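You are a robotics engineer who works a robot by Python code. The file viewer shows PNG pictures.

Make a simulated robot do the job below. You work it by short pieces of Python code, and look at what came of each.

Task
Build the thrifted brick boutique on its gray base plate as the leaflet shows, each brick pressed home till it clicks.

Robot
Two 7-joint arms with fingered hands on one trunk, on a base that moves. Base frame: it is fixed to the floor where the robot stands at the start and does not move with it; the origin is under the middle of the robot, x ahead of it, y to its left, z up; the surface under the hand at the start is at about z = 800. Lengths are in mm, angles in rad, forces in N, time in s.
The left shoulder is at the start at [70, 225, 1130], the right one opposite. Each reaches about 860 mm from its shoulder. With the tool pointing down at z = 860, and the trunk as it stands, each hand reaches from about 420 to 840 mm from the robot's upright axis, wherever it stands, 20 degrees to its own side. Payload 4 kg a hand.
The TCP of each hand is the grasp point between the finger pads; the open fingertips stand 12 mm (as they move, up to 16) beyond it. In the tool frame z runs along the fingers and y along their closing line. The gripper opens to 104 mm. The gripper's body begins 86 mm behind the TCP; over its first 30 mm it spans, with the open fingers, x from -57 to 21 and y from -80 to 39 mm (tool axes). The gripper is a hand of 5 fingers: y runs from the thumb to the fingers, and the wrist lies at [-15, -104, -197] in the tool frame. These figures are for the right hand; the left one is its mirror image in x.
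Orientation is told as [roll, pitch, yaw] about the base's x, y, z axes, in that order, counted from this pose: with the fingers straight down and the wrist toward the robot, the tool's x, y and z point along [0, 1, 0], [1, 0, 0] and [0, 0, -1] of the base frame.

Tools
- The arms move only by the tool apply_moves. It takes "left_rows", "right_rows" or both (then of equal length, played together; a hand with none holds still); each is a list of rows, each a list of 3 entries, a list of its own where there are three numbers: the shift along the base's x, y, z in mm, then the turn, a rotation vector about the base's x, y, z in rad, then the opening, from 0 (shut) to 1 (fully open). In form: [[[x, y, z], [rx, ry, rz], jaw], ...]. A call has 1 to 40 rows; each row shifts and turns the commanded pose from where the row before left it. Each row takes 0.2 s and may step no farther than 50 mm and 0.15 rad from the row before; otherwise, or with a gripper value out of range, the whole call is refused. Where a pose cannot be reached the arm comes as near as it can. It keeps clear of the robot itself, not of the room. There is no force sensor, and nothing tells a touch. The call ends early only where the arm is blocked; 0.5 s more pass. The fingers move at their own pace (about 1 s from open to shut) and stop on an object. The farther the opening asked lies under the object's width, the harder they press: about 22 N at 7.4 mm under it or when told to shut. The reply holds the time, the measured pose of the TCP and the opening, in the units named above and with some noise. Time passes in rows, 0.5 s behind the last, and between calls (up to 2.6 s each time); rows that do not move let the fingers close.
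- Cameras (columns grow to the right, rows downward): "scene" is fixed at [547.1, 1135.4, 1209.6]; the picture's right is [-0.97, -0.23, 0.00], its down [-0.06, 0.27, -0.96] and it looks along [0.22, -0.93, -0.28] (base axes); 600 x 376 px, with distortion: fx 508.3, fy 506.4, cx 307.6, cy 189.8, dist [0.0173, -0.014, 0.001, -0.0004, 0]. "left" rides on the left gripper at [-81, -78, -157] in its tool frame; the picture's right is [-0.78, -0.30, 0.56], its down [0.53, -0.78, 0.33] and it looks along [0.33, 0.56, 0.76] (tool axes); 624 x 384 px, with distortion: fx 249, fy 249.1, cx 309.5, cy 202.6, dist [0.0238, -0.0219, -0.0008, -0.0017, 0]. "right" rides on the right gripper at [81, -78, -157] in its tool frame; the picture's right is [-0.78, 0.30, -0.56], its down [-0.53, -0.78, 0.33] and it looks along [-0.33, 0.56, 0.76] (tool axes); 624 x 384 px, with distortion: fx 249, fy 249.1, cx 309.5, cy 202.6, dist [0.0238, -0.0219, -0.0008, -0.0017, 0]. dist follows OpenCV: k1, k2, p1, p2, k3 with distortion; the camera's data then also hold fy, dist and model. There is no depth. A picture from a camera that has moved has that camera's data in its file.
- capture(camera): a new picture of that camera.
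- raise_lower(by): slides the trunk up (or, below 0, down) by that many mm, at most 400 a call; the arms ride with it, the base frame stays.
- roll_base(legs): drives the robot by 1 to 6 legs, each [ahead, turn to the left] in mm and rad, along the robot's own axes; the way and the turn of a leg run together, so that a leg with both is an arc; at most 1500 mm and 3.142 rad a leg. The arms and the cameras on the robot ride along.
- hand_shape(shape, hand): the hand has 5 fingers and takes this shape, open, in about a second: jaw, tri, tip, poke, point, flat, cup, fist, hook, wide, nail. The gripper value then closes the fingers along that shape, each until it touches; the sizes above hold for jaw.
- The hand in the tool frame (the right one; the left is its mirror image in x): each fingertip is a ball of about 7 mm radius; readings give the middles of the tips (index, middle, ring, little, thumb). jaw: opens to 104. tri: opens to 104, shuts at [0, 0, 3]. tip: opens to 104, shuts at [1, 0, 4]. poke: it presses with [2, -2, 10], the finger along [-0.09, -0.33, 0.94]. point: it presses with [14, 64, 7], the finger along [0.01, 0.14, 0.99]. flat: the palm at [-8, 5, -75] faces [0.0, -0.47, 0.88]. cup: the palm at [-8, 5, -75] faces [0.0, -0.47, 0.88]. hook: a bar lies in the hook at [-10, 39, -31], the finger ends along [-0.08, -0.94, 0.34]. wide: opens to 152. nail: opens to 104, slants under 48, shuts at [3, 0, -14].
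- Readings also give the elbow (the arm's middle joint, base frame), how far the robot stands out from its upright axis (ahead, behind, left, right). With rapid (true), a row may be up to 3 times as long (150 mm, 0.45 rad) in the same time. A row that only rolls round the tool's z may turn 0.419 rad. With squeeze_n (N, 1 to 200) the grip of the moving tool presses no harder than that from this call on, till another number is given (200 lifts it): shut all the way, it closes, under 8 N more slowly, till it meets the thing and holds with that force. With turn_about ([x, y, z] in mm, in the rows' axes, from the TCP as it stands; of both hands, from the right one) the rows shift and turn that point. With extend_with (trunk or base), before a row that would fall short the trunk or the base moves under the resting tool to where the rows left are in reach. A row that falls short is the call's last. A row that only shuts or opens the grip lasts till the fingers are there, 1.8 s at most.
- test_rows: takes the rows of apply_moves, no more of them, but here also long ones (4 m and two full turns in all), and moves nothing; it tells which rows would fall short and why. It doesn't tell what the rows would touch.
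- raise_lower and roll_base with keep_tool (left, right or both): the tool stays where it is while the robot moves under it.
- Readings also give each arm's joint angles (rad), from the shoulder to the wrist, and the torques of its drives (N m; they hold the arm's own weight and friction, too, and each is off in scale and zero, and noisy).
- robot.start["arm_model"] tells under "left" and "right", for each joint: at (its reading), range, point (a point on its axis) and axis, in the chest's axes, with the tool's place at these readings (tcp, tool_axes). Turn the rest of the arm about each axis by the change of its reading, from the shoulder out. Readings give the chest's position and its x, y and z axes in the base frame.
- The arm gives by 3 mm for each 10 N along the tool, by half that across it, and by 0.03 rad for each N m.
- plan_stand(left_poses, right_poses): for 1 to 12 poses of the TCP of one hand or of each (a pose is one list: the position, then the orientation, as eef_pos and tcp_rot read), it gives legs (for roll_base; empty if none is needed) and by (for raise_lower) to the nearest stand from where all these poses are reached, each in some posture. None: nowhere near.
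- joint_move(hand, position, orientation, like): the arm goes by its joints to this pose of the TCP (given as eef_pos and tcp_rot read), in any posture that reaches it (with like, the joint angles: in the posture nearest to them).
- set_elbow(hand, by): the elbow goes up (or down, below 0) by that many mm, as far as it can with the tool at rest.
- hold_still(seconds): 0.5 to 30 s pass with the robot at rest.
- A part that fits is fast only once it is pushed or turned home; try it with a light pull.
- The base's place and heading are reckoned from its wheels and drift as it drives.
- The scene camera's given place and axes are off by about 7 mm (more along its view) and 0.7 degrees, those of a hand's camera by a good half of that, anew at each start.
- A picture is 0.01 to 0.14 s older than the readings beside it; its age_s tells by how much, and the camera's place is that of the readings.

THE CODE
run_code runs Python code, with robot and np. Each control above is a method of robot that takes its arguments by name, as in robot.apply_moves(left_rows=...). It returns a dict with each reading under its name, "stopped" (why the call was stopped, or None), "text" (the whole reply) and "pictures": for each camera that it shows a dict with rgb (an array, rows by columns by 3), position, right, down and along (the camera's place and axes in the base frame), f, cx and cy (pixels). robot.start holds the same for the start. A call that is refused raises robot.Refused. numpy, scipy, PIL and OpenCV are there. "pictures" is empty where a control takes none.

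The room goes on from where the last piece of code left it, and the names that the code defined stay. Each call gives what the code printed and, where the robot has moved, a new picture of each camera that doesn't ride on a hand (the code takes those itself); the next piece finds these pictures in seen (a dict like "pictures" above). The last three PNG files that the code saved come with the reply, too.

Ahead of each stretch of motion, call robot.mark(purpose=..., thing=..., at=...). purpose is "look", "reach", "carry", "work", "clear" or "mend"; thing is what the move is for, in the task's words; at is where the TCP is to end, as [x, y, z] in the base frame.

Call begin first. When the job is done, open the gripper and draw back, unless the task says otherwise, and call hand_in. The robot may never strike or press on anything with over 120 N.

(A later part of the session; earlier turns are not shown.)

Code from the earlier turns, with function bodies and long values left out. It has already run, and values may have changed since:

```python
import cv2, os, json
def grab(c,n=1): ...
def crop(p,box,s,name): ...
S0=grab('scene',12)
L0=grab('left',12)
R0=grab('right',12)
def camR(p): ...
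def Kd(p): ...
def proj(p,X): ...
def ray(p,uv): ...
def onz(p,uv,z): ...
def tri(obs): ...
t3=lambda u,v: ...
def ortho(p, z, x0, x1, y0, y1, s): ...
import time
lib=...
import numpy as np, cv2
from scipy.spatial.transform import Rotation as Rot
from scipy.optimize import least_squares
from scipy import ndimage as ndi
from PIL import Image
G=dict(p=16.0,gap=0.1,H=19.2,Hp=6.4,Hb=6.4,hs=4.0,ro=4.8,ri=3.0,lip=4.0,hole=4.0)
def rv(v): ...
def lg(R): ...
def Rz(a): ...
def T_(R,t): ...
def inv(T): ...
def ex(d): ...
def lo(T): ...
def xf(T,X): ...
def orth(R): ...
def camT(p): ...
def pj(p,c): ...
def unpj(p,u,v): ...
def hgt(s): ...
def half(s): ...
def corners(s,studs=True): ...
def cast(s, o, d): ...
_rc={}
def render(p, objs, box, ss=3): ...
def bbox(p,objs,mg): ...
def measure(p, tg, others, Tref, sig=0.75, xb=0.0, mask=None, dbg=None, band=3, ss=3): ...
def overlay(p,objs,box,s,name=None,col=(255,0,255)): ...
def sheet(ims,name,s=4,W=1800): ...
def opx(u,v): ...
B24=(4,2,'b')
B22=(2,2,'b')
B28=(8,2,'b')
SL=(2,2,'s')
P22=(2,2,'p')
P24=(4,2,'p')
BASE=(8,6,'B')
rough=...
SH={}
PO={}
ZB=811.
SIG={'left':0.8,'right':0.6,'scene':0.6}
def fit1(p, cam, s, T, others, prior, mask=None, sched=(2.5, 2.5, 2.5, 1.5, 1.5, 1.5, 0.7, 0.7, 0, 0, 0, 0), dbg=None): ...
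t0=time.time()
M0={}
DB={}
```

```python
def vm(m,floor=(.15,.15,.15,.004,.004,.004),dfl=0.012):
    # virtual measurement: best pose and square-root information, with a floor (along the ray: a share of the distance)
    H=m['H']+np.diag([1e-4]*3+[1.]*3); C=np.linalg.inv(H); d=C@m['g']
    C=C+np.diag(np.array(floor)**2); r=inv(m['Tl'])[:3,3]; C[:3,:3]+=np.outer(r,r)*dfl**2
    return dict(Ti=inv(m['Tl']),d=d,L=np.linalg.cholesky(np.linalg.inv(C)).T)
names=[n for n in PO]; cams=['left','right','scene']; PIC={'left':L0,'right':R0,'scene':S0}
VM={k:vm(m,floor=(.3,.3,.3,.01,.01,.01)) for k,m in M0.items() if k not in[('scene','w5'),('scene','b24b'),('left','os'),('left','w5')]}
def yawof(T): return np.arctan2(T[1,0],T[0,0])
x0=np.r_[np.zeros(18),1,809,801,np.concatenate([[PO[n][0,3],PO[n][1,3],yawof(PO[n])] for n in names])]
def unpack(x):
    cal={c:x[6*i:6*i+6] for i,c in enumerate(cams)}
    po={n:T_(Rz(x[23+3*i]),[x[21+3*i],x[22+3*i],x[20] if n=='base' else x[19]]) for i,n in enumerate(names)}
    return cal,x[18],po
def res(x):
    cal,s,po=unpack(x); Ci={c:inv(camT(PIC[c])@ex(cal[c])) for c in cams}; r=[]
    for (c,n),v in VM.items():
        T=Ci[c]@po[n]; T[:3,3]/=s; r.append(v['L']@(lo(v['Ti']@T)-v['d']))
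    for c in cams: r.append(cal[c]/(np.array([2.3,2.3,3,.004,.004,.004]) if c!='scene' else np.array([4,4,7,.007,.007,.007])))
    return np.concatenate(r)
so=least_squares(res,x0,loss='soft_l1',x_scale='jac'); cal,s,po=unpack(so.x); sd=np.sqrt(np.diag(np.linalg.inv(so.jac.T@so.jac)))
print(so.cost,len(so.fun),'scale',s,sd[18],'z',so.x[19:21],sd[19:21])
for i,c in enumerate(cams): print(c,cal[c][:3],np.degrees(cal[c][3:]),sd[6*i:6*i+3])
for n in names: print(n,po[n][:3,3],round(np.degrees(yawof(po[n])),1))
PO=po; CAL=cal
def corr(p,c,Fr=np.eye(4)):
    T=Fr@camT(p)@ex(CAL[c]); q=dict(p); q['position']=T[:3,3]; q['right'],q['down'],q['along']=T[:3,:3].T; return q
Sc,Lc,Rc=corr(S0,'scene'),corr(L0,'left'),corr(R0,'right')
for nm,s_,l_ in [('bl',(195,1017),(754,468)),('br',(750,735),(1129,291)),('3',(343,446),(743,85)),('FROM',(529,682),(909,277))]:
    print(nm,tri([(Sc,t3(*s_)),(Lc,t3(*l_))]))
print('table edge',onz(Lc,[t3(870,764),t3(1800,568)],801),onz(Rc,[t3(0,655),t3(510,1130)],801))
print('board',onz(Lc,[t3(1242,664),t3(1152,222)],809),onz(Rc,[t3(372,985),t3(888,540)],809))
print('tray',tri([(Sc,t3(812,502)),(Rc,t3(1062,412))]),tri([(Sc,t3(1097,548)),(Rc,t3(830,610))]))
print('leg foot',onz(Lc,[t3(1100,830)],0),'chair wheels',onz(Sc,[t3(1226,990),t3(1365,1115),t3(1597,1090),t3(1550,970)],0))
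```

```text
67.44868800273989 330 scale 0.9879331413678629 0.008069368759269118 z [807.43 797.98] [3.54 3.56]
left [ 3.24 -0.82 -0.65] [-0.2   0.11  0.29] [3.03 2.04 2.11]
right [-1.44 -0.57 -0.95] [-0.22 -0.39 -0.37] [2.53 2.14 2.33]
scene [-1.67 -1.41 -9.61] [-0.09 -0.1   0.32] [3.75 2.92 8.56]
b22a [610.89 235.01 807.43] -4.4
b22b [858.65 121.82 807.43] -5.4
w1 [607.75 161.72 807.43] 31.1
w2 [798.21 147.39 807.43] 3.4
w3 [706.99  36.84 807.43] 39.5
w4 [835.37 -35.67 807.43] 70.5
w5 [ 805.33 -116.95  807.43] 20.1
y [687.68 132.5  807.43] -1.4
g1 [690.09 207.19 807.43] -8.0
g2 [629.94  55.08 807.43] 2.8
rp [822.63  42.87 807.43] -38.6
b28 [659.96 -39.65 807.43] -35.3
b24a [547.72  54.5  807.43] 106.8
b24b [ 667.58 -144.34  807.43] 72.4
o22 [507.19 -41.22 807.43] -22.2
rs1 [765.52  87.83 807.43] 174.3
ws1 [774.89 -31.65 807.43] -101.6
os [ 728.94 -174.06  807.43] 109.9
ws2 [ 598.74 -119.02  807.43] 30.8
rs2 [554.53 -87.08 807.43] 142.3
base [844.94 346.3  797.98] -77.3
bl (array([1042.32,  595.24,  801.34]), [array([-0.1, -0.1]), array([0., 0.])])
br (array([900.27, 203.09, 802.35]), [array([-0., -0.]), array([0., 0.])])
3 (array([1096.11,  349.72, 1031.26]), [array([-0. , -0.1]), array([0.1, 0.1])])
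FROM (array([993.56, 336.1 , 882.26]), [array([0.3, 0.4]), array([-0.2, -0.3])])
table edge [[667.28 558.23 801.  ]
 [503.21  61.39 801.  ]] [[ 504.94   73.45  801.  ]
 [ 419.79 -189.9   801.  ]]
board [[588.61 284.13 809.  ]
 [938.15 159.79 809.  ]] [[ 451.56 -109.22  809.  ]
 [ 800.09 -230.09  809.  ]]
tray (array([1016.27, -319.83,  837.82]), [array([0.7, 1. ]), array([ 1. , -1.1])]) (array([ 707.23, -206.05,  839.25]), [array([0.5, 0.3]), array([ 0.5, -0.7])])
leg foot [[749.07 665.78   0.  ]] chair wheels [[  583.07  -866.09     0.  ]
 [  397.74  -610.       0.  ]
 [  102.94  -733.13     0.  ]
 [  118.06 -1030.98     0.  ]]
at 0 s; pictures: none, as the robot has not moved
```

```python
AM=robot.start['arm_model']
R00=np.array([[0,1,0],[1,0,0],[0,0,-1.]])
def rod(a,t):
    K=np.array([[0,-a[2],a[1]],[a[2],0,-a[0]],[-a[1],a[0],0]]); return np.eye(3)+np.sin(t)*K+(1-np.cos(t))*K@K
ARM={h:dict(at=np.array(m['at']),rg=np.array(m['range']),P=np.array(m['point']),A=np.array(m['axis'])/np.linalg.norm(m['axis'],axis=1,keepdims=True),T=T_(orth(np.array(m['tool_axes']).T),m['tcp'])) for h,m in AM.items()}
def fk(h,q):
    m=ARM[h]; R=np.eye(3); t=np.zeros(3); Ps=[];As=[]
    for i in range(7):
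        Ps.append(R@m['P'][i]+t); As.append(R@m['A'][i]); Ri=rod(m['A'][i],q[i]-m['at'][i])
        t=t+R@(m['P'][i]-Ri@m['P'][i]); R=R@Ri
    return T_(R,t)@m['T'],np.array(Ps),np.array(As)
def ik(h,T,q0,it=60,pref=None):
    m=ARM[h]; q=np.array(q0,float); mid=m['rg'].mean(1); hw=(m['rg'][:,1]-m['rg'][:,0])/2
    for k in range(it):
        F,Ps,As=fk(h,q); e=np.r_[T[:3,3]-F[:3,3],200*cv2.Rodrigues(T[:3,:3]@F[:3,:3].T)[0].ravel()]
        J=np.vstack([np.cross(As,F[:3,3]-Ps).T,200*As.T]); Ji=J.T@np.linalg.inv(J@J.T+25*np.eye(6))
        z=-((q-mid)/hw)**5*0.3 if k<it-6 else np.zeros(7)
        dq=Ji@e+(np.eye(7)-Ji@J)@z; n=np.abs(dq).max(); q=np.clip(q+dq*min(1,.3/max(n,1e-9)),m['rg'][:,0],m['rg'][:,1])
    return q,np.linalg.norm(e),np.minimum(q-m['rg'][:,0],m['rg'][:,1]-q),Ps
def tool(pos,psi,pitch=0,side=0):
    # psi: heading of thumb->fingers; pitch>0: fingers lower than thumb; side>0: little finger lifted (right hand)
    return T_(Rz(np.radians(psi))@R00@rv([np.radians(pitch),0,0])@rv([0,-np.radians(side),0]),pos)
Tt=tool([0,0,0],0,20,0); print('pitch',xf(Tt,[0,30,0])); Tt=tool([0,0,0],0,0,20); print('side',xf(Tt,[-27,0,0]))
def bp(i,j,z): return xf(PO['base'],[(i-4)*16,(j-3)*16,z])
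pk=lambda n,psi,*a:(n,tool(PO[n][:3,3]+[0,0,15],psi,*a))
poses=[pk('w1',-59),pk('w1',121),pk('w2',93),pk('w3',-50),pk('w4',-20),pk('w5',110),pk('w5',-70),pk('b22a',86),pk('b22b',85),pk('b22b',-5),pk('o22',-22),pk('os',-70),pk('b24a',107),pk('b24b',72),pk('b28',-35,0,25),
 pk('rs1',-6),pk('rs2',-38),pk('ws1',-12,20),pk('ws2',121,20),pk('g1',82),pk('g2',93),pk('y',-1),pk('rp',-39),
 ('jL',tool(bp(2,5,20),12.7)),('jR',tool(bp(6,5,20),12.7)),('iL',tool(bp(1,3,20),102.7)),('iLt',tool(bp(1,5,100),102.7)),('iW',tool(bp(4,3,80),102.7,0,25)),('jS',tool(bp(3,3,100),12.7,20))]
th=np.radians(-19); U=np.array([np.cos(th),np.sin(th)]); V=np.array([-np.sin(th),np.cos(th)])
def evalstand(u,v,hd,dz,verbose=False):
    C=inv(T_(Rz(np.radians(hd)),[*(u*U+v*V),1130+dz])); out=[]
    for n,T in poses:
        q,e,mg,Ps=ik('right',C@T,ARM['right']['at'],40); out.append((n,e,mg.min(),mg.argmin(),q[3]))
        if verbose: print(n,round(e,1),q,'margin',round(mg.min(),2),'elbow',Ps[3],'wrist',Ps[5])
    return out
for u,v,hd,dz in [(150,550,-19,0),(150,550,-19,100),(150,500,-19,50),(150,450,-19,50),(150,500,0,50),(180,500,-10,100),(120,500,-10,50)]:
    o=evalstand(u,v,hd,dz); print((u,v,hd,dz),[(n,round(e),round(m,2),int(j)+1) for n,e,m,j,_ in o if e>2 or m<.25],'min elbow',round(min(x[4] for x in o),2))
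```

```text
pitch [ 28.19   0.   -10.26]
side [  0.   -25.37   9.23]
(150, 550, -19, 0) [('w1', 0, np.float64(0.06), 4), ('w1', 325, np.float64(0.0), 7), ('w2', 336, np.float64(0.0), 7), ('w5', 538, np.float64(0.02), 6), ('b22a', 196, np.float64(0.0), 7), ('b22b', 405, np.float64(0.0), 7), ('o22', 0, np.float64(0.18), 4), ('b24a', 345, np.float64(0.0), 7), ('b24b', 440, np.float64(0.0), 7), ('ws2', 461, np.float64(0.0), 7), ('g1', 215, np.float64(0.0), 7), ('g2', 320, np.float64(0.0), 7), ('iL', 308, np.float64(0.0), 7), ('iLt', 350, np.float64(0.0), 7), ('iW', 297, np.float64(0.0), 7)] min elbow 0.18
(150, 550, -19, 100) [('w1', 0, np.float64(0.24), 5), ('w1', 368, np.float64(0.0), 7), ('w2', 429, np.float64(0.0), 7), ('w3', 0, np.float64(0.19), 5), ('w5', 565, np.float64(0.03), 6), ('b22a', 231, np.float64(0.0), 7), ('b22b', 390, np.float64(0.0), 7), ('o22', 33, np.float64(0.0), 5), ('b24a', 386, np.float64(0.0), 7), ('b24b', 458, np.float64(0.0), 4), ('b28', 0, np.float64(0.13), 5), ('rs2', 0, np.float64(0.05), 5), ('ws1', 0, np.float64(0.25), 7), ('ws2', 463, np.float64(0.0), 7), ('g1', 253, np.float64(0.0), 7), ('g2', 363, np.float64(0.0), 7), ('y', 0, np.float64(0.16), 5), ('iL', 378, np.float64(0.0), 7), ('iLt', 372, np.float64(0.0), 2), ('iW', 334, np.float64(0.0), 7)] min elbow 0.03
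(150, 500, -19, 50) [('w1', 0, np.float64(0.21), 4), ('w1', 329, np.float64(0.0), 7), ('w2', 348, np.float64(0.0), 7), ('w5', 536, np.float64(0.02), 6), ('b22a', 183, np.float64(0.0), 7), ('b22b', 397, np.float64(0.0), 7), ('o22', 4, np.float64(0.0), 5), ('b24a', 341, np.float64(0.0), 7), ('b24b', 451, np.float64(0.0), 7), ('rs2', 0, np.float64(0.15), 5), ('ws2', 439, np.float64(0.0), 7), ('g1', 211, np.float64(0.0), 7), ('g2', 317, np.float64(0.0), 7), ('y', 0, np.float64(0.23), 5), ('iL', 354, np.float64(0.0), 7), ('iLt', 378, np.float64(0.0), 7), ('iW', 307, np.float64(0.0), 7)] min elbow 0.15
(150, 450, -19, 50) [('w1', 312, np.float64(0.0), 7), ('w2', 337, np.float64(0.0), 7), ('w5', 512, np.float64(0.0), 6), ('b22a', 154, np.float64(0.0), 7), ('b22b', 378, np.float64(0.0), 7), ('o22', 19, np.float64(0.0), 5), ('b24a', 317, np.float64(0.0), 7), ('b24b', 374, np.float64(0.0), 7), ('rs2', 0, np.float64(0.11), 5), ('ws2', 414, np.float64(0.0), 7), ('g1', 190, np.float64(0.0), 7), ('g2', 294, np.float64(0.0), 7), ('y', 0, np.float64(0.2), 5), ('jL', 0, np.float64(0.24), 2), ('iL', 379, np.float64(0.0), 2), ('iLt', 352, np.float64(0.0), 7), ('iW', 306, np.float64(0.0), 7), ('jS', 0, np.float64(0.22), 2)] min elbow 0.03
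(150, 500, 0, 50) [('w1', 1, np.float64(0.0), 4), ('w1', 318, np.float64(0.0), 7), ('w2', 300, np.float64(0.0), 7), ('w3', 0, np.float64(0.2), 5), ('w5', 540, np.float64(0.0), 7), ('b22a', 166, np.float64(0.0), 7), ('b22b', 317, np.float64(0.0), 7), ('o22', 0, np.float64(0.11), 4), ('b24a', 380, np.float64(0.0), 7), ('b24b', 413, np.float64(0.0), 7), ('b28', 0, np.float64(0.14), 5), ('rs2', 0, np.float64(0.06), 5), ('ws2', 442, np.float64(0.0), 7), ('g1', 196, np.float64(0.0), 7), ('g2', 338, np.float64(0.0), 7), ('y', 0, np.float64(0.06), 5), ('iL', 262, np.float64(0.0), 7), ('iLt', 255, np.float64(0.0), 7), ('iW', 254, np.float64(0.0), 7)] min elbow 0.33
(180, 500, -10, 100) [('w1', 0, np.float64(0.16), 4), ('w1', 329, np.float64(0.0), 7), ('w2', 319, np.float64(0.0), 7), ('w3', 0, np.float64(0.11), 5), ('w5', 528, np.float64(0.0), 7), ('b22a', 148, np.float64(0.0), 7), ('b22b', 347, np.float64(0.0), 7), ('o22', 20, np.float64(0.0), 3), ('b24a', 359, np.float64(0.0), 7), ('b24b', 411, np.float64(0.0), 7), ('b28', 0, np.float64(0.07), 5), ('rs1', 0, np.float64(0.14), 5), ('rs2', 65, np.float64(0.0), 5), ('ws2', 435, np.float64(0.0), 7), ('g1', 201, np.float64(0.0), 7), ('g2', 326, np.float64(0.0), 7), ('y', 11, np.float64(0.0), 5), ('rp', 0, np.float64(0.25), 5), ('iL', 296, np.float64(0.0), 7), ('iLt', 285, np.float64(0.0), 7), ('iW', 269, np.float64(0.0), 7)] min elbow 0.1
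(120, 500, -10, 50) [('w1', 0, np.float64(0.18), 4), ('w1', 332, np.float64(0.0), 7), ('w2', 346, np.float64(0.0), 7), ('w5', 529, np.float64(0.0), 4), ('b22a', 189, np.float64(0.0), 7), ('b22b', 404, np.float64(0.0), 7), ('o22', 0, np.float64(0.02), 5), ('b24a', 349, np.float64(0.0), 7), ('b24b', 457, np.float64(0.0), 7), ('b28', 0, np.float64(0.24), 5), ('rs2', 0, np.float64(0.1), 5), ('ws2', 446, np.float64(0.0), 7), ('g1', 215, np.float64(0.0), 7), ('g2', 322, np.float64(0.0), 7), ('y', 0, np.float64(0.23), 5), ('iL', 375, np.float64(0.0), 7), ('iLt', 338, np.float64(0.0), 7), ('iW', 304, np.float64(0.0), 7)] min elbow 0.03
at 0 s; pictures: none, as the robot has not moved
```

```python
qR2=ARM['right']['at'].copy(); qR2[4]+=np.pi; qR2[5]*=-1; qR2[6]+=np.pi
print(lo(inv(fk('right',qR2)[0])@ARM['right']['T']))
SEED={'L':('left',ARM['left']['at']),'R':('right',ARM['right']['at']),'R2':('right',qR2)}
def yawrange(key,C,pos,hd):
    h,q0=SEED[key]; out=[]; best=None
    for st in (0,-30,30,-60,60):
        q1,e,mg,Ps=ik(h,C@tool(pos,hd+st),q0,40)
        if e<2 and mg.min()>.05: best=st;break
    if best is None: return None
    for sg in(-1,1):
        q=q1; a=hd+best
        while abs(a)<220:
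            q2,e,mg,Ps=ik(h,C@tool(pos,a+sg*10),q,18)
            if e>2 or mg.min()<.04: break
            a+=sg*10; q=q2
        out.append((a,int(mg.argmin())+1))
    return out
spots={'plate':bp(4,4,50),'b22a':None,'b22b':None,'w4':None,'os':None,'ws2':None,'o22':None,'g2':None}
for u,v,hd,dz in [(150,250,-19,0),(150,350,-19,0),(150,350,-19,120),(150,500,-19,0)]:
    C=inv(T_(Rz(np.radians(hd)),[*(u*U+v*V),1130+dz])); print((u,v,hd,dz))
    for key in SEED:
        print('  ',key,{n:yawrange(key,C,p if p is not None else PO[n][:3,3]+[0,0,15],hd) for n,p in spots.items()})
```

```text
[ 0.06 -0.19  0.02 -0.    0.    0.  ]
(150, 250, -19, 0)
   L {'plate': [(-169, 6), (121, 7)], 'b22a': [(-229, 6), (-69, 4)], 'b22b': [(-149, 6), (111, 6)], 'w4': [(-119, 4), (51, 2)], 'os': [(-109, 2), (-9, 2)], 'ws2': [(-179, 2), (11, 2)], 'o22': [(-229, 2), (11, 2)], 'g2': [(-229, 6), (51, 7)]}
   R {'plate': None, 'b22a': [(-19, 2), (71, 7)], 'b22b': [(-39, 2), (31, 7)], 'w4': [(-89, 2), (21, 7)], 'os': [(-169, 6), (11, 7)], 'ws2': [(-229, 6), (31, 7)], 'o22': [(-229, 4), (-49, 4)], 'g2': [(-229, 6), (51, 7)]}
   R2 {'plate': None, 'b22a': [(-29, 2), (171, 2)], 'b22b': [(-39, 2), (71, 2)], 'w4': [(-89, 2), (81, 4)], 'os': [(-149, 7), (131, 6)], 'ws2': [(-99, 7), (221, 7)], 'o22': [(41, 4), (221, 6)], 'g2': [(-89, 7), (221, 6)]}
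(150, 350, -19, 0)
   L {'plate': [(-219, 7), (101, 7)], 'b22a': [(-19, 4), (21, 7)], 'b22b': [(-139, 6), (81, 6)], 'w4': [(-99, 4), (11, 2)], 'os': None, 'ws2': [(-129, 2), (-39, 2)], 'o22': [(-179, 2), (-29, 2)], 'g2': [(-229, 6), (51, 7)]}
   R {'plate': [(11, 2), (41, 7)], 'b22a': [(-229, 2), (71, 7)], 'b22b': [(-79, 2), (31, 7)], 'w4': [(-119, 6), (11, 7)], 'os': [(-179, 6), (1, 7)], 'ws2': [(-229, 6), (11, 7)], 'o22': None, 'g2': [(-229, 6), (41, 7)]}
   R2 {'plate': [(11, 2), (61, 2)], 'b22a': [(-69, 7), (221, 6)], 'b22b': [(-79, 2), (91, 2)], 'w4': [(-119, 6), (91, 4)], 'os': [(-159, 7), (121, 6)], 'ws2': [(-119, 7), (201, 7)], 'o22': [(31, 4), (221, 6)], 'g2': [(-89, 7), (221, 7)]}
(150, 350, -19, 120)
   L {'plate': [(-209, 7), (61, 6)], 'b22a': [(-229, 6), (51, 2)], 'b22b': [(-119, 4), (61, 2)], 'w4': [(-79, 4), (-9, 2)], 'os': None, 'ws2': [(-109, 2), (-49, 2)], 'o22': [(-169, 2), (-19, 2)], 'g2': [(-219, 2), (21, 2)]}
   R {'plate': None, 'b22a': [(-229, 2), (11, 5)], 'b22b': [(-69, 2), (21, 7)], 'w4': [(-99, 4), (11, 7)], 'os': [(-159, 6), (1, 7)], 'ws2': [(-229, 6), (-49, 5)], 'o22': [(-229, 6), (-59, 5)], 'g2': [(-229, 6), (-29, 5)]}
   R2 {'plate': None, 'b22a': [(-59, 2), (221, 2)], 'b22b': [(-69, 2), (71, 2)], 'w4': [(-99, 4), (71, 4)], 'os': [(-159, 6), (91, 6)], 'ws2': [(-89, 6), (201, 7)], 'o22': [(-119, 6), (221, 7)], 'g2': [(-99, 6), (221, 7)]}
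(150, 500, -19, 0)
   L {'plate': [(-209, 6), (91, 7)], 'b22a': [(-229, 6), (31, 7)], 'b22b': [(-119, 2), (21, 2)], 'w4': None, 'os': None, 'ws2': None, 'o22': None, 'g2': [(-149, 2), (-29, 2)]}
   R {'plate': [(-69, 2), (41, 7)], 'b22a': [(-229, 4), (-29, 4)], 'b22b': [(-139, 6), (21, 7)], 'w4': [(-139, 6), (1, 7)], 'os': [(-169, 6), (-19, 7)], 'ws2': [(-229, 6), (-9, 7)], 'o22': [(-19, 4), (71, 5)], 'g2': [(-229, 6), (21, 7)]}
   R2 {'plate': [(-69, 2), (121, 2)], 'b22a': [(-59, 7), (-29, 4)], 'b22b': [(-139, 6), (111, 6)], 'w4': [(-139, 4), (81, 6)], 'os': [(-169, 4), (71, 4)], 'ws2': [(-149, 7), (171, 7)], 'o22': [(-19, 4), (221, 1)], 'g2': [(-109, 7), (211, 7)]}
at 0 s; pictures: none, as the robot has not moved
```

```python
def tool(pos,psi,pitch=0,side=0):
    # left hand. psi: heading thumb->fingers; pitch>0: fingers lower than thumb; side>0: little finger lifted
    return T_(Rz(np.radians(psi))@R00@rv([np.radians(pitch),0,0])@rv([0,np.radians(side),0]),pos)
pk=lambda n,psi,*a:(n+str(psi),tool(PO[n][:3,3]+[0,0,15],psi,*a))
poses=[pk('w1',-59),pk('w2',-87),pk('w3',-50),pk('w4',-20),pk('w5',-70),pk('b22a',-94),pk('b22b',-95),pk('o22',-22),pk('os',-70),pk('b24a',-73),pk('b24b',-108),pk('b24b',-18),pk('b28',-35,0,25),
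 pk('rs1',-96,20),pk('rs2',-128,20),pk('rs2',-38),pk('ws1',-102),pk('ws1',-12,20),pk('ws2',31),pk('ws2',-149),pk('g1',-98),pk('g2',-87),pk('y',-1),pk('rp',-39),
 ('jL',tool(bp(2,5,20),12.7)),('jR',tool(bp(6,5,20),12.7)),('iL',tool(bp(1,3,20),-77)),('iLt',tool(bp(1,5,100),-77)),('iW',tool(bp(4,3,80),-77,0,25)),('jS',tool(bp(3,3,100),12.7,20)),('os+',tool(bp(4,1,40),103))]
def evalstand(u,v,hd,dz,verbose=False):
    C=inv(T_(Rz(np.radians(hd)),[*(u*U+v*V),1130+dz])); out=[]
    for n,T in poses:
        q,e,mg,Ps=ik('left',C@T,ARM['left']['at'],36); out.append((n,e,mg.min(),mg.argmin(),q[3]))
        if verbose: print(n,round(e,1),q,'margin',round(mg.min(),2),'elbow',Ps[3],'wrist',Ps[5])
    return out
for u,v,hd,dz in [(150,200,-19,0),(150,150,-19,0),(120,150,-19,0),(120,150,-19,60),(150,150,-19,60),(150,100,-19,60),(130,200,-30,40),(150,250,-35,40),(150,150,-10,40),(150,100,0,40)]:
    o=evalstand(u,v,hd,dz); print((u,v,hd,dz),[(n,round(e),float(round(m,2)),int(j)+1) for n,e,m,j,_ in o if e>2 or m<.25],'min elbow',round(min(x[4] for x in o),2))
print('cabinet',tri([(Sc,t3(965,338)),(Rc,t3(1420,632))]))
Xc=tri([(Sc,t3(965,338)),(Rc,t3(1420,632))])[0]; Xf=onz(Sc,[t3(1287,360),t3(1468,298)],Xc[2]); print(Xf,Xf[:,:2]@U,Xf[:,:2]@V,Xc[:2]@U,Xc[:2]@V)
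print('table right corner',onz(Sc,[t3(1497,552)],801)[:,:2]@np.c_[U,V])
```

```text
(150, 200, -19, 0) [('w1-59', 0, 0.07, 4), ('b22a-94', 0, 0.25, 4), ('o22-22', 0, 0.23, 6), ('b24a-73', 0, 0.13, 4), ('ws231', 0, 0.11, 2), ('os+', 0, 0.1, 6)] min elbow 1.09
(150, 150, -19, 0) [('w1-59', 0, 0.09, 4), ('o22-22', 0, 0.19, 6), ('b24a-73', 0, 0.08, 4), ('ws231', 0, 0.2, 6), ('y-1', 0, 0.24, 4), ('os+', 0, 0.09, 6)] min elbow 1.06
(120, 150, -19, 0) [('w1-59', 0, 0.18, 4), ('o22-22', 0, 0.23, 6), ('b24a-73', 0, 0.18, 4), ('ws231', 0, 0.19, 6), ('os+', 0, 0.09, 6)] min elbow 0.89
(120, 150, -19, 60) [('o22-22', 0, 0.19, 6), ('ws231', 0, 0.08, 6), ('os+', 0, 0.07, 6)] min elbow 0.76
(150, 150, -19, 60) [('w1-59', 0, 0.19, 4), ('o22-22', 0, 0.12, 6), ('b24a-73', 0, 0.19, 4), ('ws231', 0, 0.07, 6), ('os+', 0, 0.08, 6)] min elbow 1.0
(150, 100, -19, 60) [('w1-59', 0, 0.24, 4), ('o22-22', 0, 0.18, 6), ('b24a-73', 0, 0.17, 4), ('ws231', 0, 0.07, 6), ('os+', 0, 0.1, 6)] min elbow 0.71
(130, 200, -30, 40) [('w1-59', 0, 0.08, 4), ('o22-22', 0, 0.07, 6), ('b24a-73', 0, 0.12, 4), ('b28-35', 0, 0.22, 6), ('ws231', 0, 0.12, 6), ('os+', 0, 0.07, 6)] min elbow 1.2
(150, 250, -35, 40) [('w1-59', 12, 0.0, 4), ('b22a-94', 0, 0.11, 4), ('o22-22', 0, 0.05, 6), ('b24a-73', 0, 0.08, 4), ('b28-35', 0, 0.18, 6), ('ws231', 0, 0.11, 6), ('y-1', 0, 0.17, 6), ('os+', 0, 0.04, 7)] min elbow 1.32
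(150, 150, -10, 40) [('o22-22', 0, 0.18, 6), ('ws231', 0, 0.1, 6), ('os+', 0, 0.07, 6)] min elbow 0.77
(150, 100, 0, 40) [('w5-70', 0, 0.17, 2), ('b22b-95', 17, 0.3, 4), ('os-70', 0, 0.21, 2), ('ws231', 0, 0.08, 2), ('ws2-149', 0, 0.21, 2), ('iL', 2, 0.15, 4), ('iLt', 20, 0.3, 4), ('os+', 0, 0.05, 6)] min elbow 0.18
cabinet (array([ 921.98, -629.99,  971.15]), [array([0.2, 0.4]), array([ 0.6, -0.4])])
[[  549.84  -531.78   971.15]
 [  303.04 -1200.69   971.15]] [693.01 677.44] [ -323.8  -1036.62] 1076.850867855713 -295.4973253813602
table right corner [[ 452.29 -285.95]]
at 0 s; pictures: none, as the robot has not moved
```

```python
def rpy(T): return Rot.from_matrix(T[:3,:3]@R00.T).as_euler('xyz')
def pose6(T): return [float(v) for v in np.r_[T[:3,3],rpy(T)]]
hard=[pk('w1',-59),pk('w5',-70),pk('b22b',-95),pk('o22',-112),pk('os',-70),pk('b24a',-73),pk('rs2',-128,20),pk('ws2',31),pk('w4',-20),('iLt',tool(bp(1,5,100),-77)),('os+',tool(bp(4,1,40),103)),('jL',tool(bp(2,5,20),12.7))]
r=robot.plan_stand(left_poses=[pose6(T) for n,T in hard]); print(r['text'])
poses+=[pk('o22',-112),pk('w2',-87),('iR',tool(bp(7,3,20),-77)),('hov',tool(bp(1,5,160),-77))]
for u,v,hd,dz in [(110,160,-19,0),(110,160,-14,0),(125,150,-14,0),(100,180,-19,0)]:
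    o=evalstand(u,v,hd,dz); print((u,v,hd,dz),[(n,round(e),float(round(m,2)),int(j)+1) for n,e,m,j,_ in o if e>2 or m<.25],'min elbow',sorted([(float(round(x[4],2)),x[0]) for x in o])[:3])
```

```text
legs: [[0.0, 0.244], [309.2, 0.0], [0.0, -0.506]]
by: 100.0
(110, 160, -19, 0) [('w1-59', 0, 0.21, 4), ('b24a-73', 0, 0.22, 4), ('ws231', 0, 0.19, 6), ('os+', 0, 0.09, 6)] min elbow [(0.82, 'b22b-95'), (0.87, 'iLt'), (0.88, 'hov')]
(110, 160, -14, 0) [('ws231', 0, 0.14, 2), ('os+', 0, 0.08, 6)] min elbow [(0.62, 'b22b-95'), (0.71, 'w5-70'), (0.76, 'hov')]
(125, 150, -14, 0) [('w1-59', 0, 0.23, 4), ('b24a-73', 0, 0.23, 4), ('ws231', 0, 0.17, 2), ('os+', 0, 0.09, 6)] min elbow [(0.76, 'b22b-95'), (0.81, 'iLt'), (0.82, 'hov')]
(100, 180, -19, 0) [('w1-59', 0, 0.23, 4), ('ws231', 0, 0.17, 6), ('os+', 0, 0.08, 6)] min elbow [(0.76, 'b22b-95'), (0.77, 'w5-70'), (0.91, 'hov')]
at 0 s; pictures: scene
```

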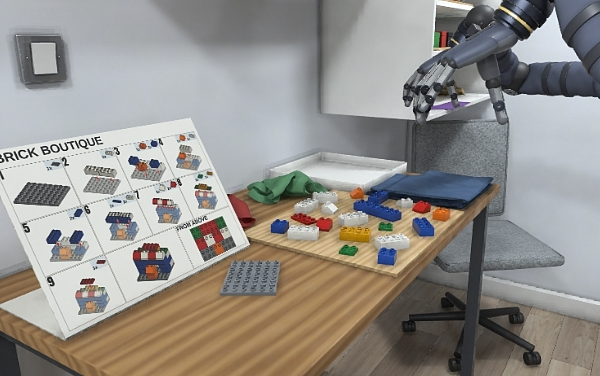

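```python
def Tread(r,h='left'): return T_(Rot.from_euler('xyz',r[h+'_tcp_rot']).as_matrix()@R00,r[h+'_eef_pos'])
def psi_of(T): return np.degrees(np.arctan2(T[1,1],T[0,1]))
def longrows(Ts,jaw=1.0):
    rows=[]
    for A,B in zip(Ts[:-1],Ts[1:]):
        rows.append([[float(v) for v in B[:3,3]-A[:3,3]],[float(v) for v in lg(B[:3,:3]@A[:3,:3].T)],jaw])
    return rows
Tl0=Tread(robot.start)
def teststand(u,v,hd,lst):
    C=inv(T_(Rz(np.radians(hd)),[*(u*U+v*V),0]))
    for n,T in lst:
        Tg=C@T; up=T_(np.eye(3),[0,0,100])@Tg
        r=robot.test_rows(left_rows=longrows([Tl0,up,Tg])); print(n,np.round(Tg[:3,3]),r['text'][:330].replace('\n',' | '))
teststand(110,160,-19,poses)
```

```text
w1-59 [412. 191. 822.] every row is in reach | left fingertips at the last pose, as now bent (base frame): [[453.0, 150.0, 820.0], [464.0, 162.0, 819.0], [476.0, 175.0, 823.0], [483.0, 188.0, 842.0], [367.0, 230.0, 821.0]]
w2-87 [597. 239. 822.] every row is in reach | left fingertips at the last pose, as now bent (base frame): [[613.0, 184.0, 820.0], [629.0, 189.0, 819.0], [645.0, 195.0, 823.0], [658.0, 203.0, 842.0], [575.0, 295.0, 821.0]]
w3-50 [546. 105. 822.] every row is in reach | left fingertips at the last pose, as now bent (base frame): [[593.0, 71.0, 820.0], [603.0, 85.0, 819.0], [612.0, 99.0, 823.0], [618.0, 113.0, 842.0], [496.0, 136.0, 821.0]]
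w4-20 [691.  78. 822.] every row is in reach | left fingertips at the last pose, as now bent (base frame): [[750.0, 72.0, 820.0], [751.0, 89.0, 819.0], [752.0, 106.0, 823.0], [749.0, 121.0, 842.0], [633.0, 80.0, 821.0]]
w5-70 [690.  -8. 822.] every row is in reach | left fingertips at the last pose, as now bent (base frame): [[721.0, -56.0, 820.0], [735.0, -47.0, 819.0], [749.0, -37.0, 823.0], [759.0, -25.0, 842.0], [652.0, 38.0, 821.0]]
b22a-94 [391. 261. 822.] every row is in reach | left fingertips at the last pose, as now bent (base frame): [[400.0, 204.0, 820.0], [417.0, 208.0, 819.0], [434.0, 211.0, 823.0], [448.0, 218.0, 842.0], [376.0, 319.0, 821.0]]
b22b-95 [662. 235. 822.] every row is in reach | left fingertips at the last pose, as now bent (base frame): [[671.0, 178.0, 820.0], [687.0, 181.0, 819.0], [704.0, 184.0, 823.0], [718.0, 191.0, 842.0], [648.0, 293.0, 821.0]]
o22-22 [383. -34. 822.] every row is in reach | left fingertips at the last pose, as now bent (base frame): [[441.0, -42.0, 820.0], [443.0, -25.0, 819.0], [444.0, -8.0, 823.0], [442.0, 7.0, 842.0], [324.0, -30.0, 821.0]]
os-70 [636. -87. 822.] every row is in reach | left fingertips at the last pose, as now bent (base frame): [[668.0, -135.0, 820.0], [682.0, -125.0, 819.0], [696.0, -115.0, 823.0], [705.0, -104.0, 842.0], [599.0, -41.0, 821.0]]
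b24a-73 [390.  70. 822.] every row is in reach | left fingertips at the last pose, as now bent (base frame): [[419.0, 20.0, 820.0], [434.0, 29.0, 819.0], [448.0, 39.0, 823.0], [459.0, 50.0, 842.0], [356.0, 118.0, 821.0]]
b24b-108 [568. -79. 822.] every row is in reach | left fingertips at the last pose, as now bent (base frame): [[563.0, -136.0, 820.0], [580.0, -137.0, 819.0], [597.0, -138.0, 823.0], [612.0, -135.0, 842.0], [567.0, -19.0, 821.0]]
b24b-18 [568. -79. 822.] every row is in reach | left fingertips at the last pose, as now bent (base frame): [[626.0, -83.0, 820.0], [627.0, -66.0, 819.0], [628.0, -49.0, 823.0], [625.0, -34.0, 842.0], [509.0, -79.0, 821.0]]
b28-35 [527.  17. 822.] every row is in reach | left fingertips at the last pose, as now bent (base frame): [[582.0, -2.0, 818.0], [587.0, 13.0, 824.0], [592.0, 26.0, 835.0], [590.0, 32.0, 858.0], [471.0, 35.0, 821.0]]
rs1-96 [585. 172. 822.] every row is in reach | left fingertips at the last pose, as now bent (base frame): [[592.0, 120.0, 800.0], [608.0, 123.0, 799.0], [625.0, 124.0, 802.0], [641.0, 124.0, 821.0], [573.0, 228.0, 841.0]]
rs2-128 [443. -62. 822.] every row is in reach | left fingertips at the last pose, as now bent (base frame): [[420.0, -110.0, 800.0], [436.0, -116.0, 799.0], [451.0, -123.0, 802.0], [464.0, -132.0, 821.0], [461.0, -8.0, 841.0]]
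rs2-38 [443. -62. 822.] every row is in reach | left fingertips at the last pose, as now bent (base frame): [[496.0, -86.0, 820.0], [502.0, -70.0, 819.0], [509.0, -54.0, 823.0], [511.0, -39.0, 842.0], [387.0, -42.0, 821.0]]
ws1-102 [633.  62. 822.] every row is in reach | left fingertips at the last pose, as now bent (base frame): [[634.0, 5.0, 820.0], [651.0, 6.0, 819.0], [668.0, 7.0, 823.0], [683.0, 12.0, 842.0], [626.0, 122.0, 821.0]]
ws1-12 [633.  62. 822.] every row is in reach | left fingertips at the last pose, as now bent (base frame): [[687.0, 64.0, 800.0], [685.0, 81.0, 799.0], [686.0, 98.0, 802.0], [687.0, 113.0, 821.0], [577.0, 56.0, 841.0]]
ws231 [495. -78. 822.] every row is in reach | left fingertips at the last pose, as now bent (base frame): [[537.0, -36.0, 820.0], [524.0, -25.0, 819.0], [512.0, -13.0, 823.0], [499.0, -5.0, 842.0], [457.0, -122.0, 821.0]]
ws2-149 [495. -78. 822.] every row is in reach | left fingertips at the last pose, as now bent (base frame): [[453.0, -117.0, 820.0], [466.0, -129.0, 819.0], [478.0, -141.0, 823.0], [491.0, -148.0, 842.0], [533.0, -32.0, 821.0]]
g1-98 [475. 261. 822.] every row is in reach | left fingertips at the last pose, as now bent (base frame): [[480.0, 203.0, 820.0], [497.0, 206.0, 819.0], [514.0, 208.0, 823.0], [528.0, 214.0, 842.0], [464.0, 319.0, 821.0]]
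g2-87 [468.  97. 822.] every row is in reach | left fingertips at the last pose, as now bent (base frame): [[484.0, 42.0, 820.0], [500.0, 47.0, 819.0], [516.0, 53.0, 823.0], [529.0, 61.0, 842.0], [446.0, 153.0, 821.0]]
y-1 [497. 189. 822.] every row is in reach | left fingertips at the last pose, as now bent (base frame): [[554.0, 202.0, 820.0], [550.0, 219.0, 819.0], [546.0, 235.0, 823.0], [538.0, 249.0, 842.0], [441.0, 172.0, 821.0]]
rp-39 [654. 148. 822.] every row is in reach | left fingertips at the last pose, as now bent (base frame): [[706.0, 124.0, 820.0], [713.0, 139.0, 819.0], [720.0, 155.0, 823.0], [722.0, 170.0, 842.0], [599.0, 169.0, 821.0]]
jL [587. 487. 818.] every row is in reach | left fingertips at the last pose, as now bent (base frame): [[639.0, 513.0, 815.0], [631.0, 528.0, 814.0], [623.0, 543.0, 818.0], [612.0, 554.0, 837.0], [536.0, 456.0, 816.0]]
jR [620. 432. 818.] every row is in reach | left fingertips at the last pose, as now bent (base frame): [[673.0, 458.0, 815.0], [665.0, 473.0, 814.0], [657.0, 488.0, 818.0], [646.0, 499.0, 837.0], [570.0, 402.0, 816.0]]
iL [551. 483. 818.] every row is in reach | left fingertips at the last pose, as now bent (base frame): [[577.0, 432.0, 815.0], [592.0, 440.0, 814.0], [607.0, 448.0, 818.0], [618.0, 459.0, 837.0], [520.0, 534.0, 816.0]]
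iLt [578. 500. 898.] every row is in reach | left fingertips at the last pose, as now bent (base frame): [[604.0, 449.0, 895.0], [619.0, 457.0, 894.0], [634.0, 465.0, 898.0], [645.0, 475.0, 917.0], [547.0, 551.0, 896.0]]
iW [576. 443. 878.] every row is in reach | left fingertips at the last pose, as now bent (base frame): [[604.0, 392.0, 873.0], [617.0, 399.0, 880.0], [630.0, 406.0, 890.0], [633.0, 411.0, 914.0], [546.0, 494.0, 877.0]]
jS [568. 456. 898.] every row is in reach | left fingertips at the last pose, as now bent (base frame): [[616.0, 480.0, 876.0], [608.0, 495.0, 875.0], [601.0, 510.0, 878.0], [596.0, 525.0, 897.0], [520.0, 427.0, 917.0]]
os+ [549. 426. 838.] every row is in reach | left fingertips at the last pose, as now bent (base frame): [[523.0, 479.0, 835.0], [508.0, 471.0, 834.0], [493.0, 463.0, 838.0], [482.0, 452.0, 857.0], [580.0, 376.0, 836.0]]
o22-112 [383. -34. 822.] every row is in reach | left fingertips at the last pose, as now bent (base frame): [[374.0, -91.0, 820.0], [391.0, -93.0, 819.0], [408.0, -94.0, 823.0], [423.0, -92.0, 842.0], [386.0, 26.0, 821.0]]
w2-87 [597. 239. 822.] every row is in reach | left fingertips at the last pose, as now bent (base frame): [[613.0, 184.0, 820.0], [629.0, 189.0, 819.0], [645.0, 195.0, 823.0], [658.0, 203.0, 842.0], [575.0, 295.0, 821.0]]
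iR [601. 402. 818.] every row is in reach | left fingertips at the last pose, as now bent (base frame): [[627.0, 350.0, 815.0], [642.0, 358.0, 814.0], [657.0, 366.0, 818.0], [668.0, 377.0, 837.0], [570.0, 453.0, 816.0]]
hov [578. 500. 958.] every row is in reach | left fingertips at the last pose, as now bent (base frame): [[604.0, 449.0, 955.0], [619.0, 457.0, 954.0], [634.0, 465.0, 958.0], [645.0, 475.0, 977.0], [547.0, 551.0, 956.0]]
at 0 s; pictures: scene
```

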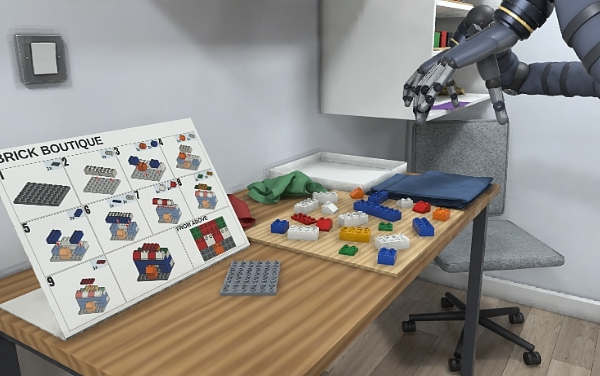

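```python
def endpose(legs,x=0.8,y=1.3,h=0.002):
    for d,a in legs:
        c=d if abs(a)<1e-6 else d*np.sin(a/2)/(a/2)
        x+=c*np.cos(h+a/2); y+=c*np.sin(h+a/2); h+=a
    return np.array([x,y,h])
goal=np.r_[115*U+160*V,th]
f=lambda z:[[20,z[0]],[z[1],0],[20,z[2]]]
z=least_squares(lambda z:(endpose(f(z))-goal)*[1,1,300],[.7,160,-1]).x
legs=[[float(a),float(b)] for a,b in f(z)]; print(legs)
robot.mark(purpose='reach',thing='bricks and gray base plate',at=[749.,275.,1105.])
r=robot.roll_base(legs=legs); print(r['text'])
r=robot.hand_shape(shape='tri',hand='left'); print(r['text'])
LAST=r
L1=grab('left',6); R1=grab('right',6); S1=grab('scene',6)
crop(L1,(0,0,624,384),3,'a.png'); crop(R1,(0,0,624,384),2,'b.png')
```

```text
[[20.0, 0.6930749027920231], [159.8738487308909, 0.0], [20.0, -1.0266874606709457]]
t: 6.0
left_eef_pos: [737.3, 289.3, 1105.4]
left_tcp_rot: [-0.002, 0.001, -0.305]
left_gripper_width: 103.8
left_shape: jaw
left_fingertips: [[-5.7, 58.0, 3.9], [10.9, 59.1, 4.4], [27.8, 60.3, 0.1], [43.5, 57.3, -19.0], [0.7, -58.9, 1.4]]
left_joint angles: [1.176, 1.033, -0.443, 1.939, 1.183, -1.864, 0.567]
left_joint torques: [11.93, 4.54, 5.32, 0.41, -0.42, 0.83, 0.0]
left_elbow: [533.1, 518.4, 1079.1]
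right_eef_pos: [623.7, -228.0, 1066.8]
right_tcp_rot: [-0.001, 0.002, -0.304]
right_gripper_width: 103.6
right_shape: jaw
right_fingertips: [[5.9, 58.4, 3.0], [-11.3, 59.0, 4.1], [-28.5, 58.9, -0.6], [-43.6, 56.8, -18.4], [0.2, -59.0, 2.2]]
right_joint angles: [1.464, 0.754, -0.993, 1.916, -2.065, 1.747, -2.182]
right_joint torques: [17.88, 0.8, 7.78, 0.54, -0.6, -0.14, 0.24]
right_elbow: [326.3, -404.4, 1114.7]
trunk travel left (down, up): [-625.0, 315.0]
robot x, y, heading: [152.6, 110.3, -0.306]
stands out: [627.0, 270.0, 585.0, 516.0]
chest position: [153.0, 110.4, 1130.2]
chest axes: [[0.9541, -0.2994, 0.0002], [0.2994, 0.9541, -0.0003], [-0.0001, 0.0004, 1.0]]
t: 6.9
left_eef_pos: [737.4, 289.5, 1105.1]
left_tcp_rot: [-0.002, 0.001, -0.303]
left_gripper_width: 102.2
left_shape: tri
left_fingertips: [[-9.2, 58.3, 3.0], [9.1, 59.4, 3.7], [25.8, -7.2, -50.9], [37.4, -9.7, -54.4], [0.7, -58.9, 1.4]]
left_joint angles: [1.176, 1.033, -0.443, 1.939, 1.183, -1.864, 0.567]
left_joint torques: [12.86, 3.35, 5.19, 0.51, -0.49, 0.59, 0.03]
left_elbow: [533.1, 518.4, 1079.1]
right_eef_pos: [624.5, -227.1, 1067.3]
right_tcp_rot: [-0.001, 0.002, -0.304]
right_gripper_width: 103.6
right_shape: jaw
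right_fingertips: [[5.9, 58.4, 3.0], [-11.3, 59.0, 4.1], [-28.5, 58.9, -0.6], [-43.6, 56.8, -18.4], [0.2, -59.0, 2.2]]
right_joint angles: [1.464, 0.754, -0.993, 1.916, -2.065, 1.747, -2.182]
right_joint torques: [16.8, 1.48, 8.18, 1.02, -0.44, -0.19, 0.22]
right_elbow: [327.9, -402.5, 1113.7]
trunk travel left (down, up): [-625.0, 315.0]
robot x, y, heading: [152.6, 110.3, -0.306]
stands out: [627.0, 270.0, 584.0, 516.0]
chest position: [153.2, 110.1, 1130.2]
chest axes: [[0.9544, -0.2985, -0.0001], [0.2985, 0.9544, -0.0001], [0.0001, 0.0, 1.0]]
at 7 s; pictures: scene, a.png, b.png
```

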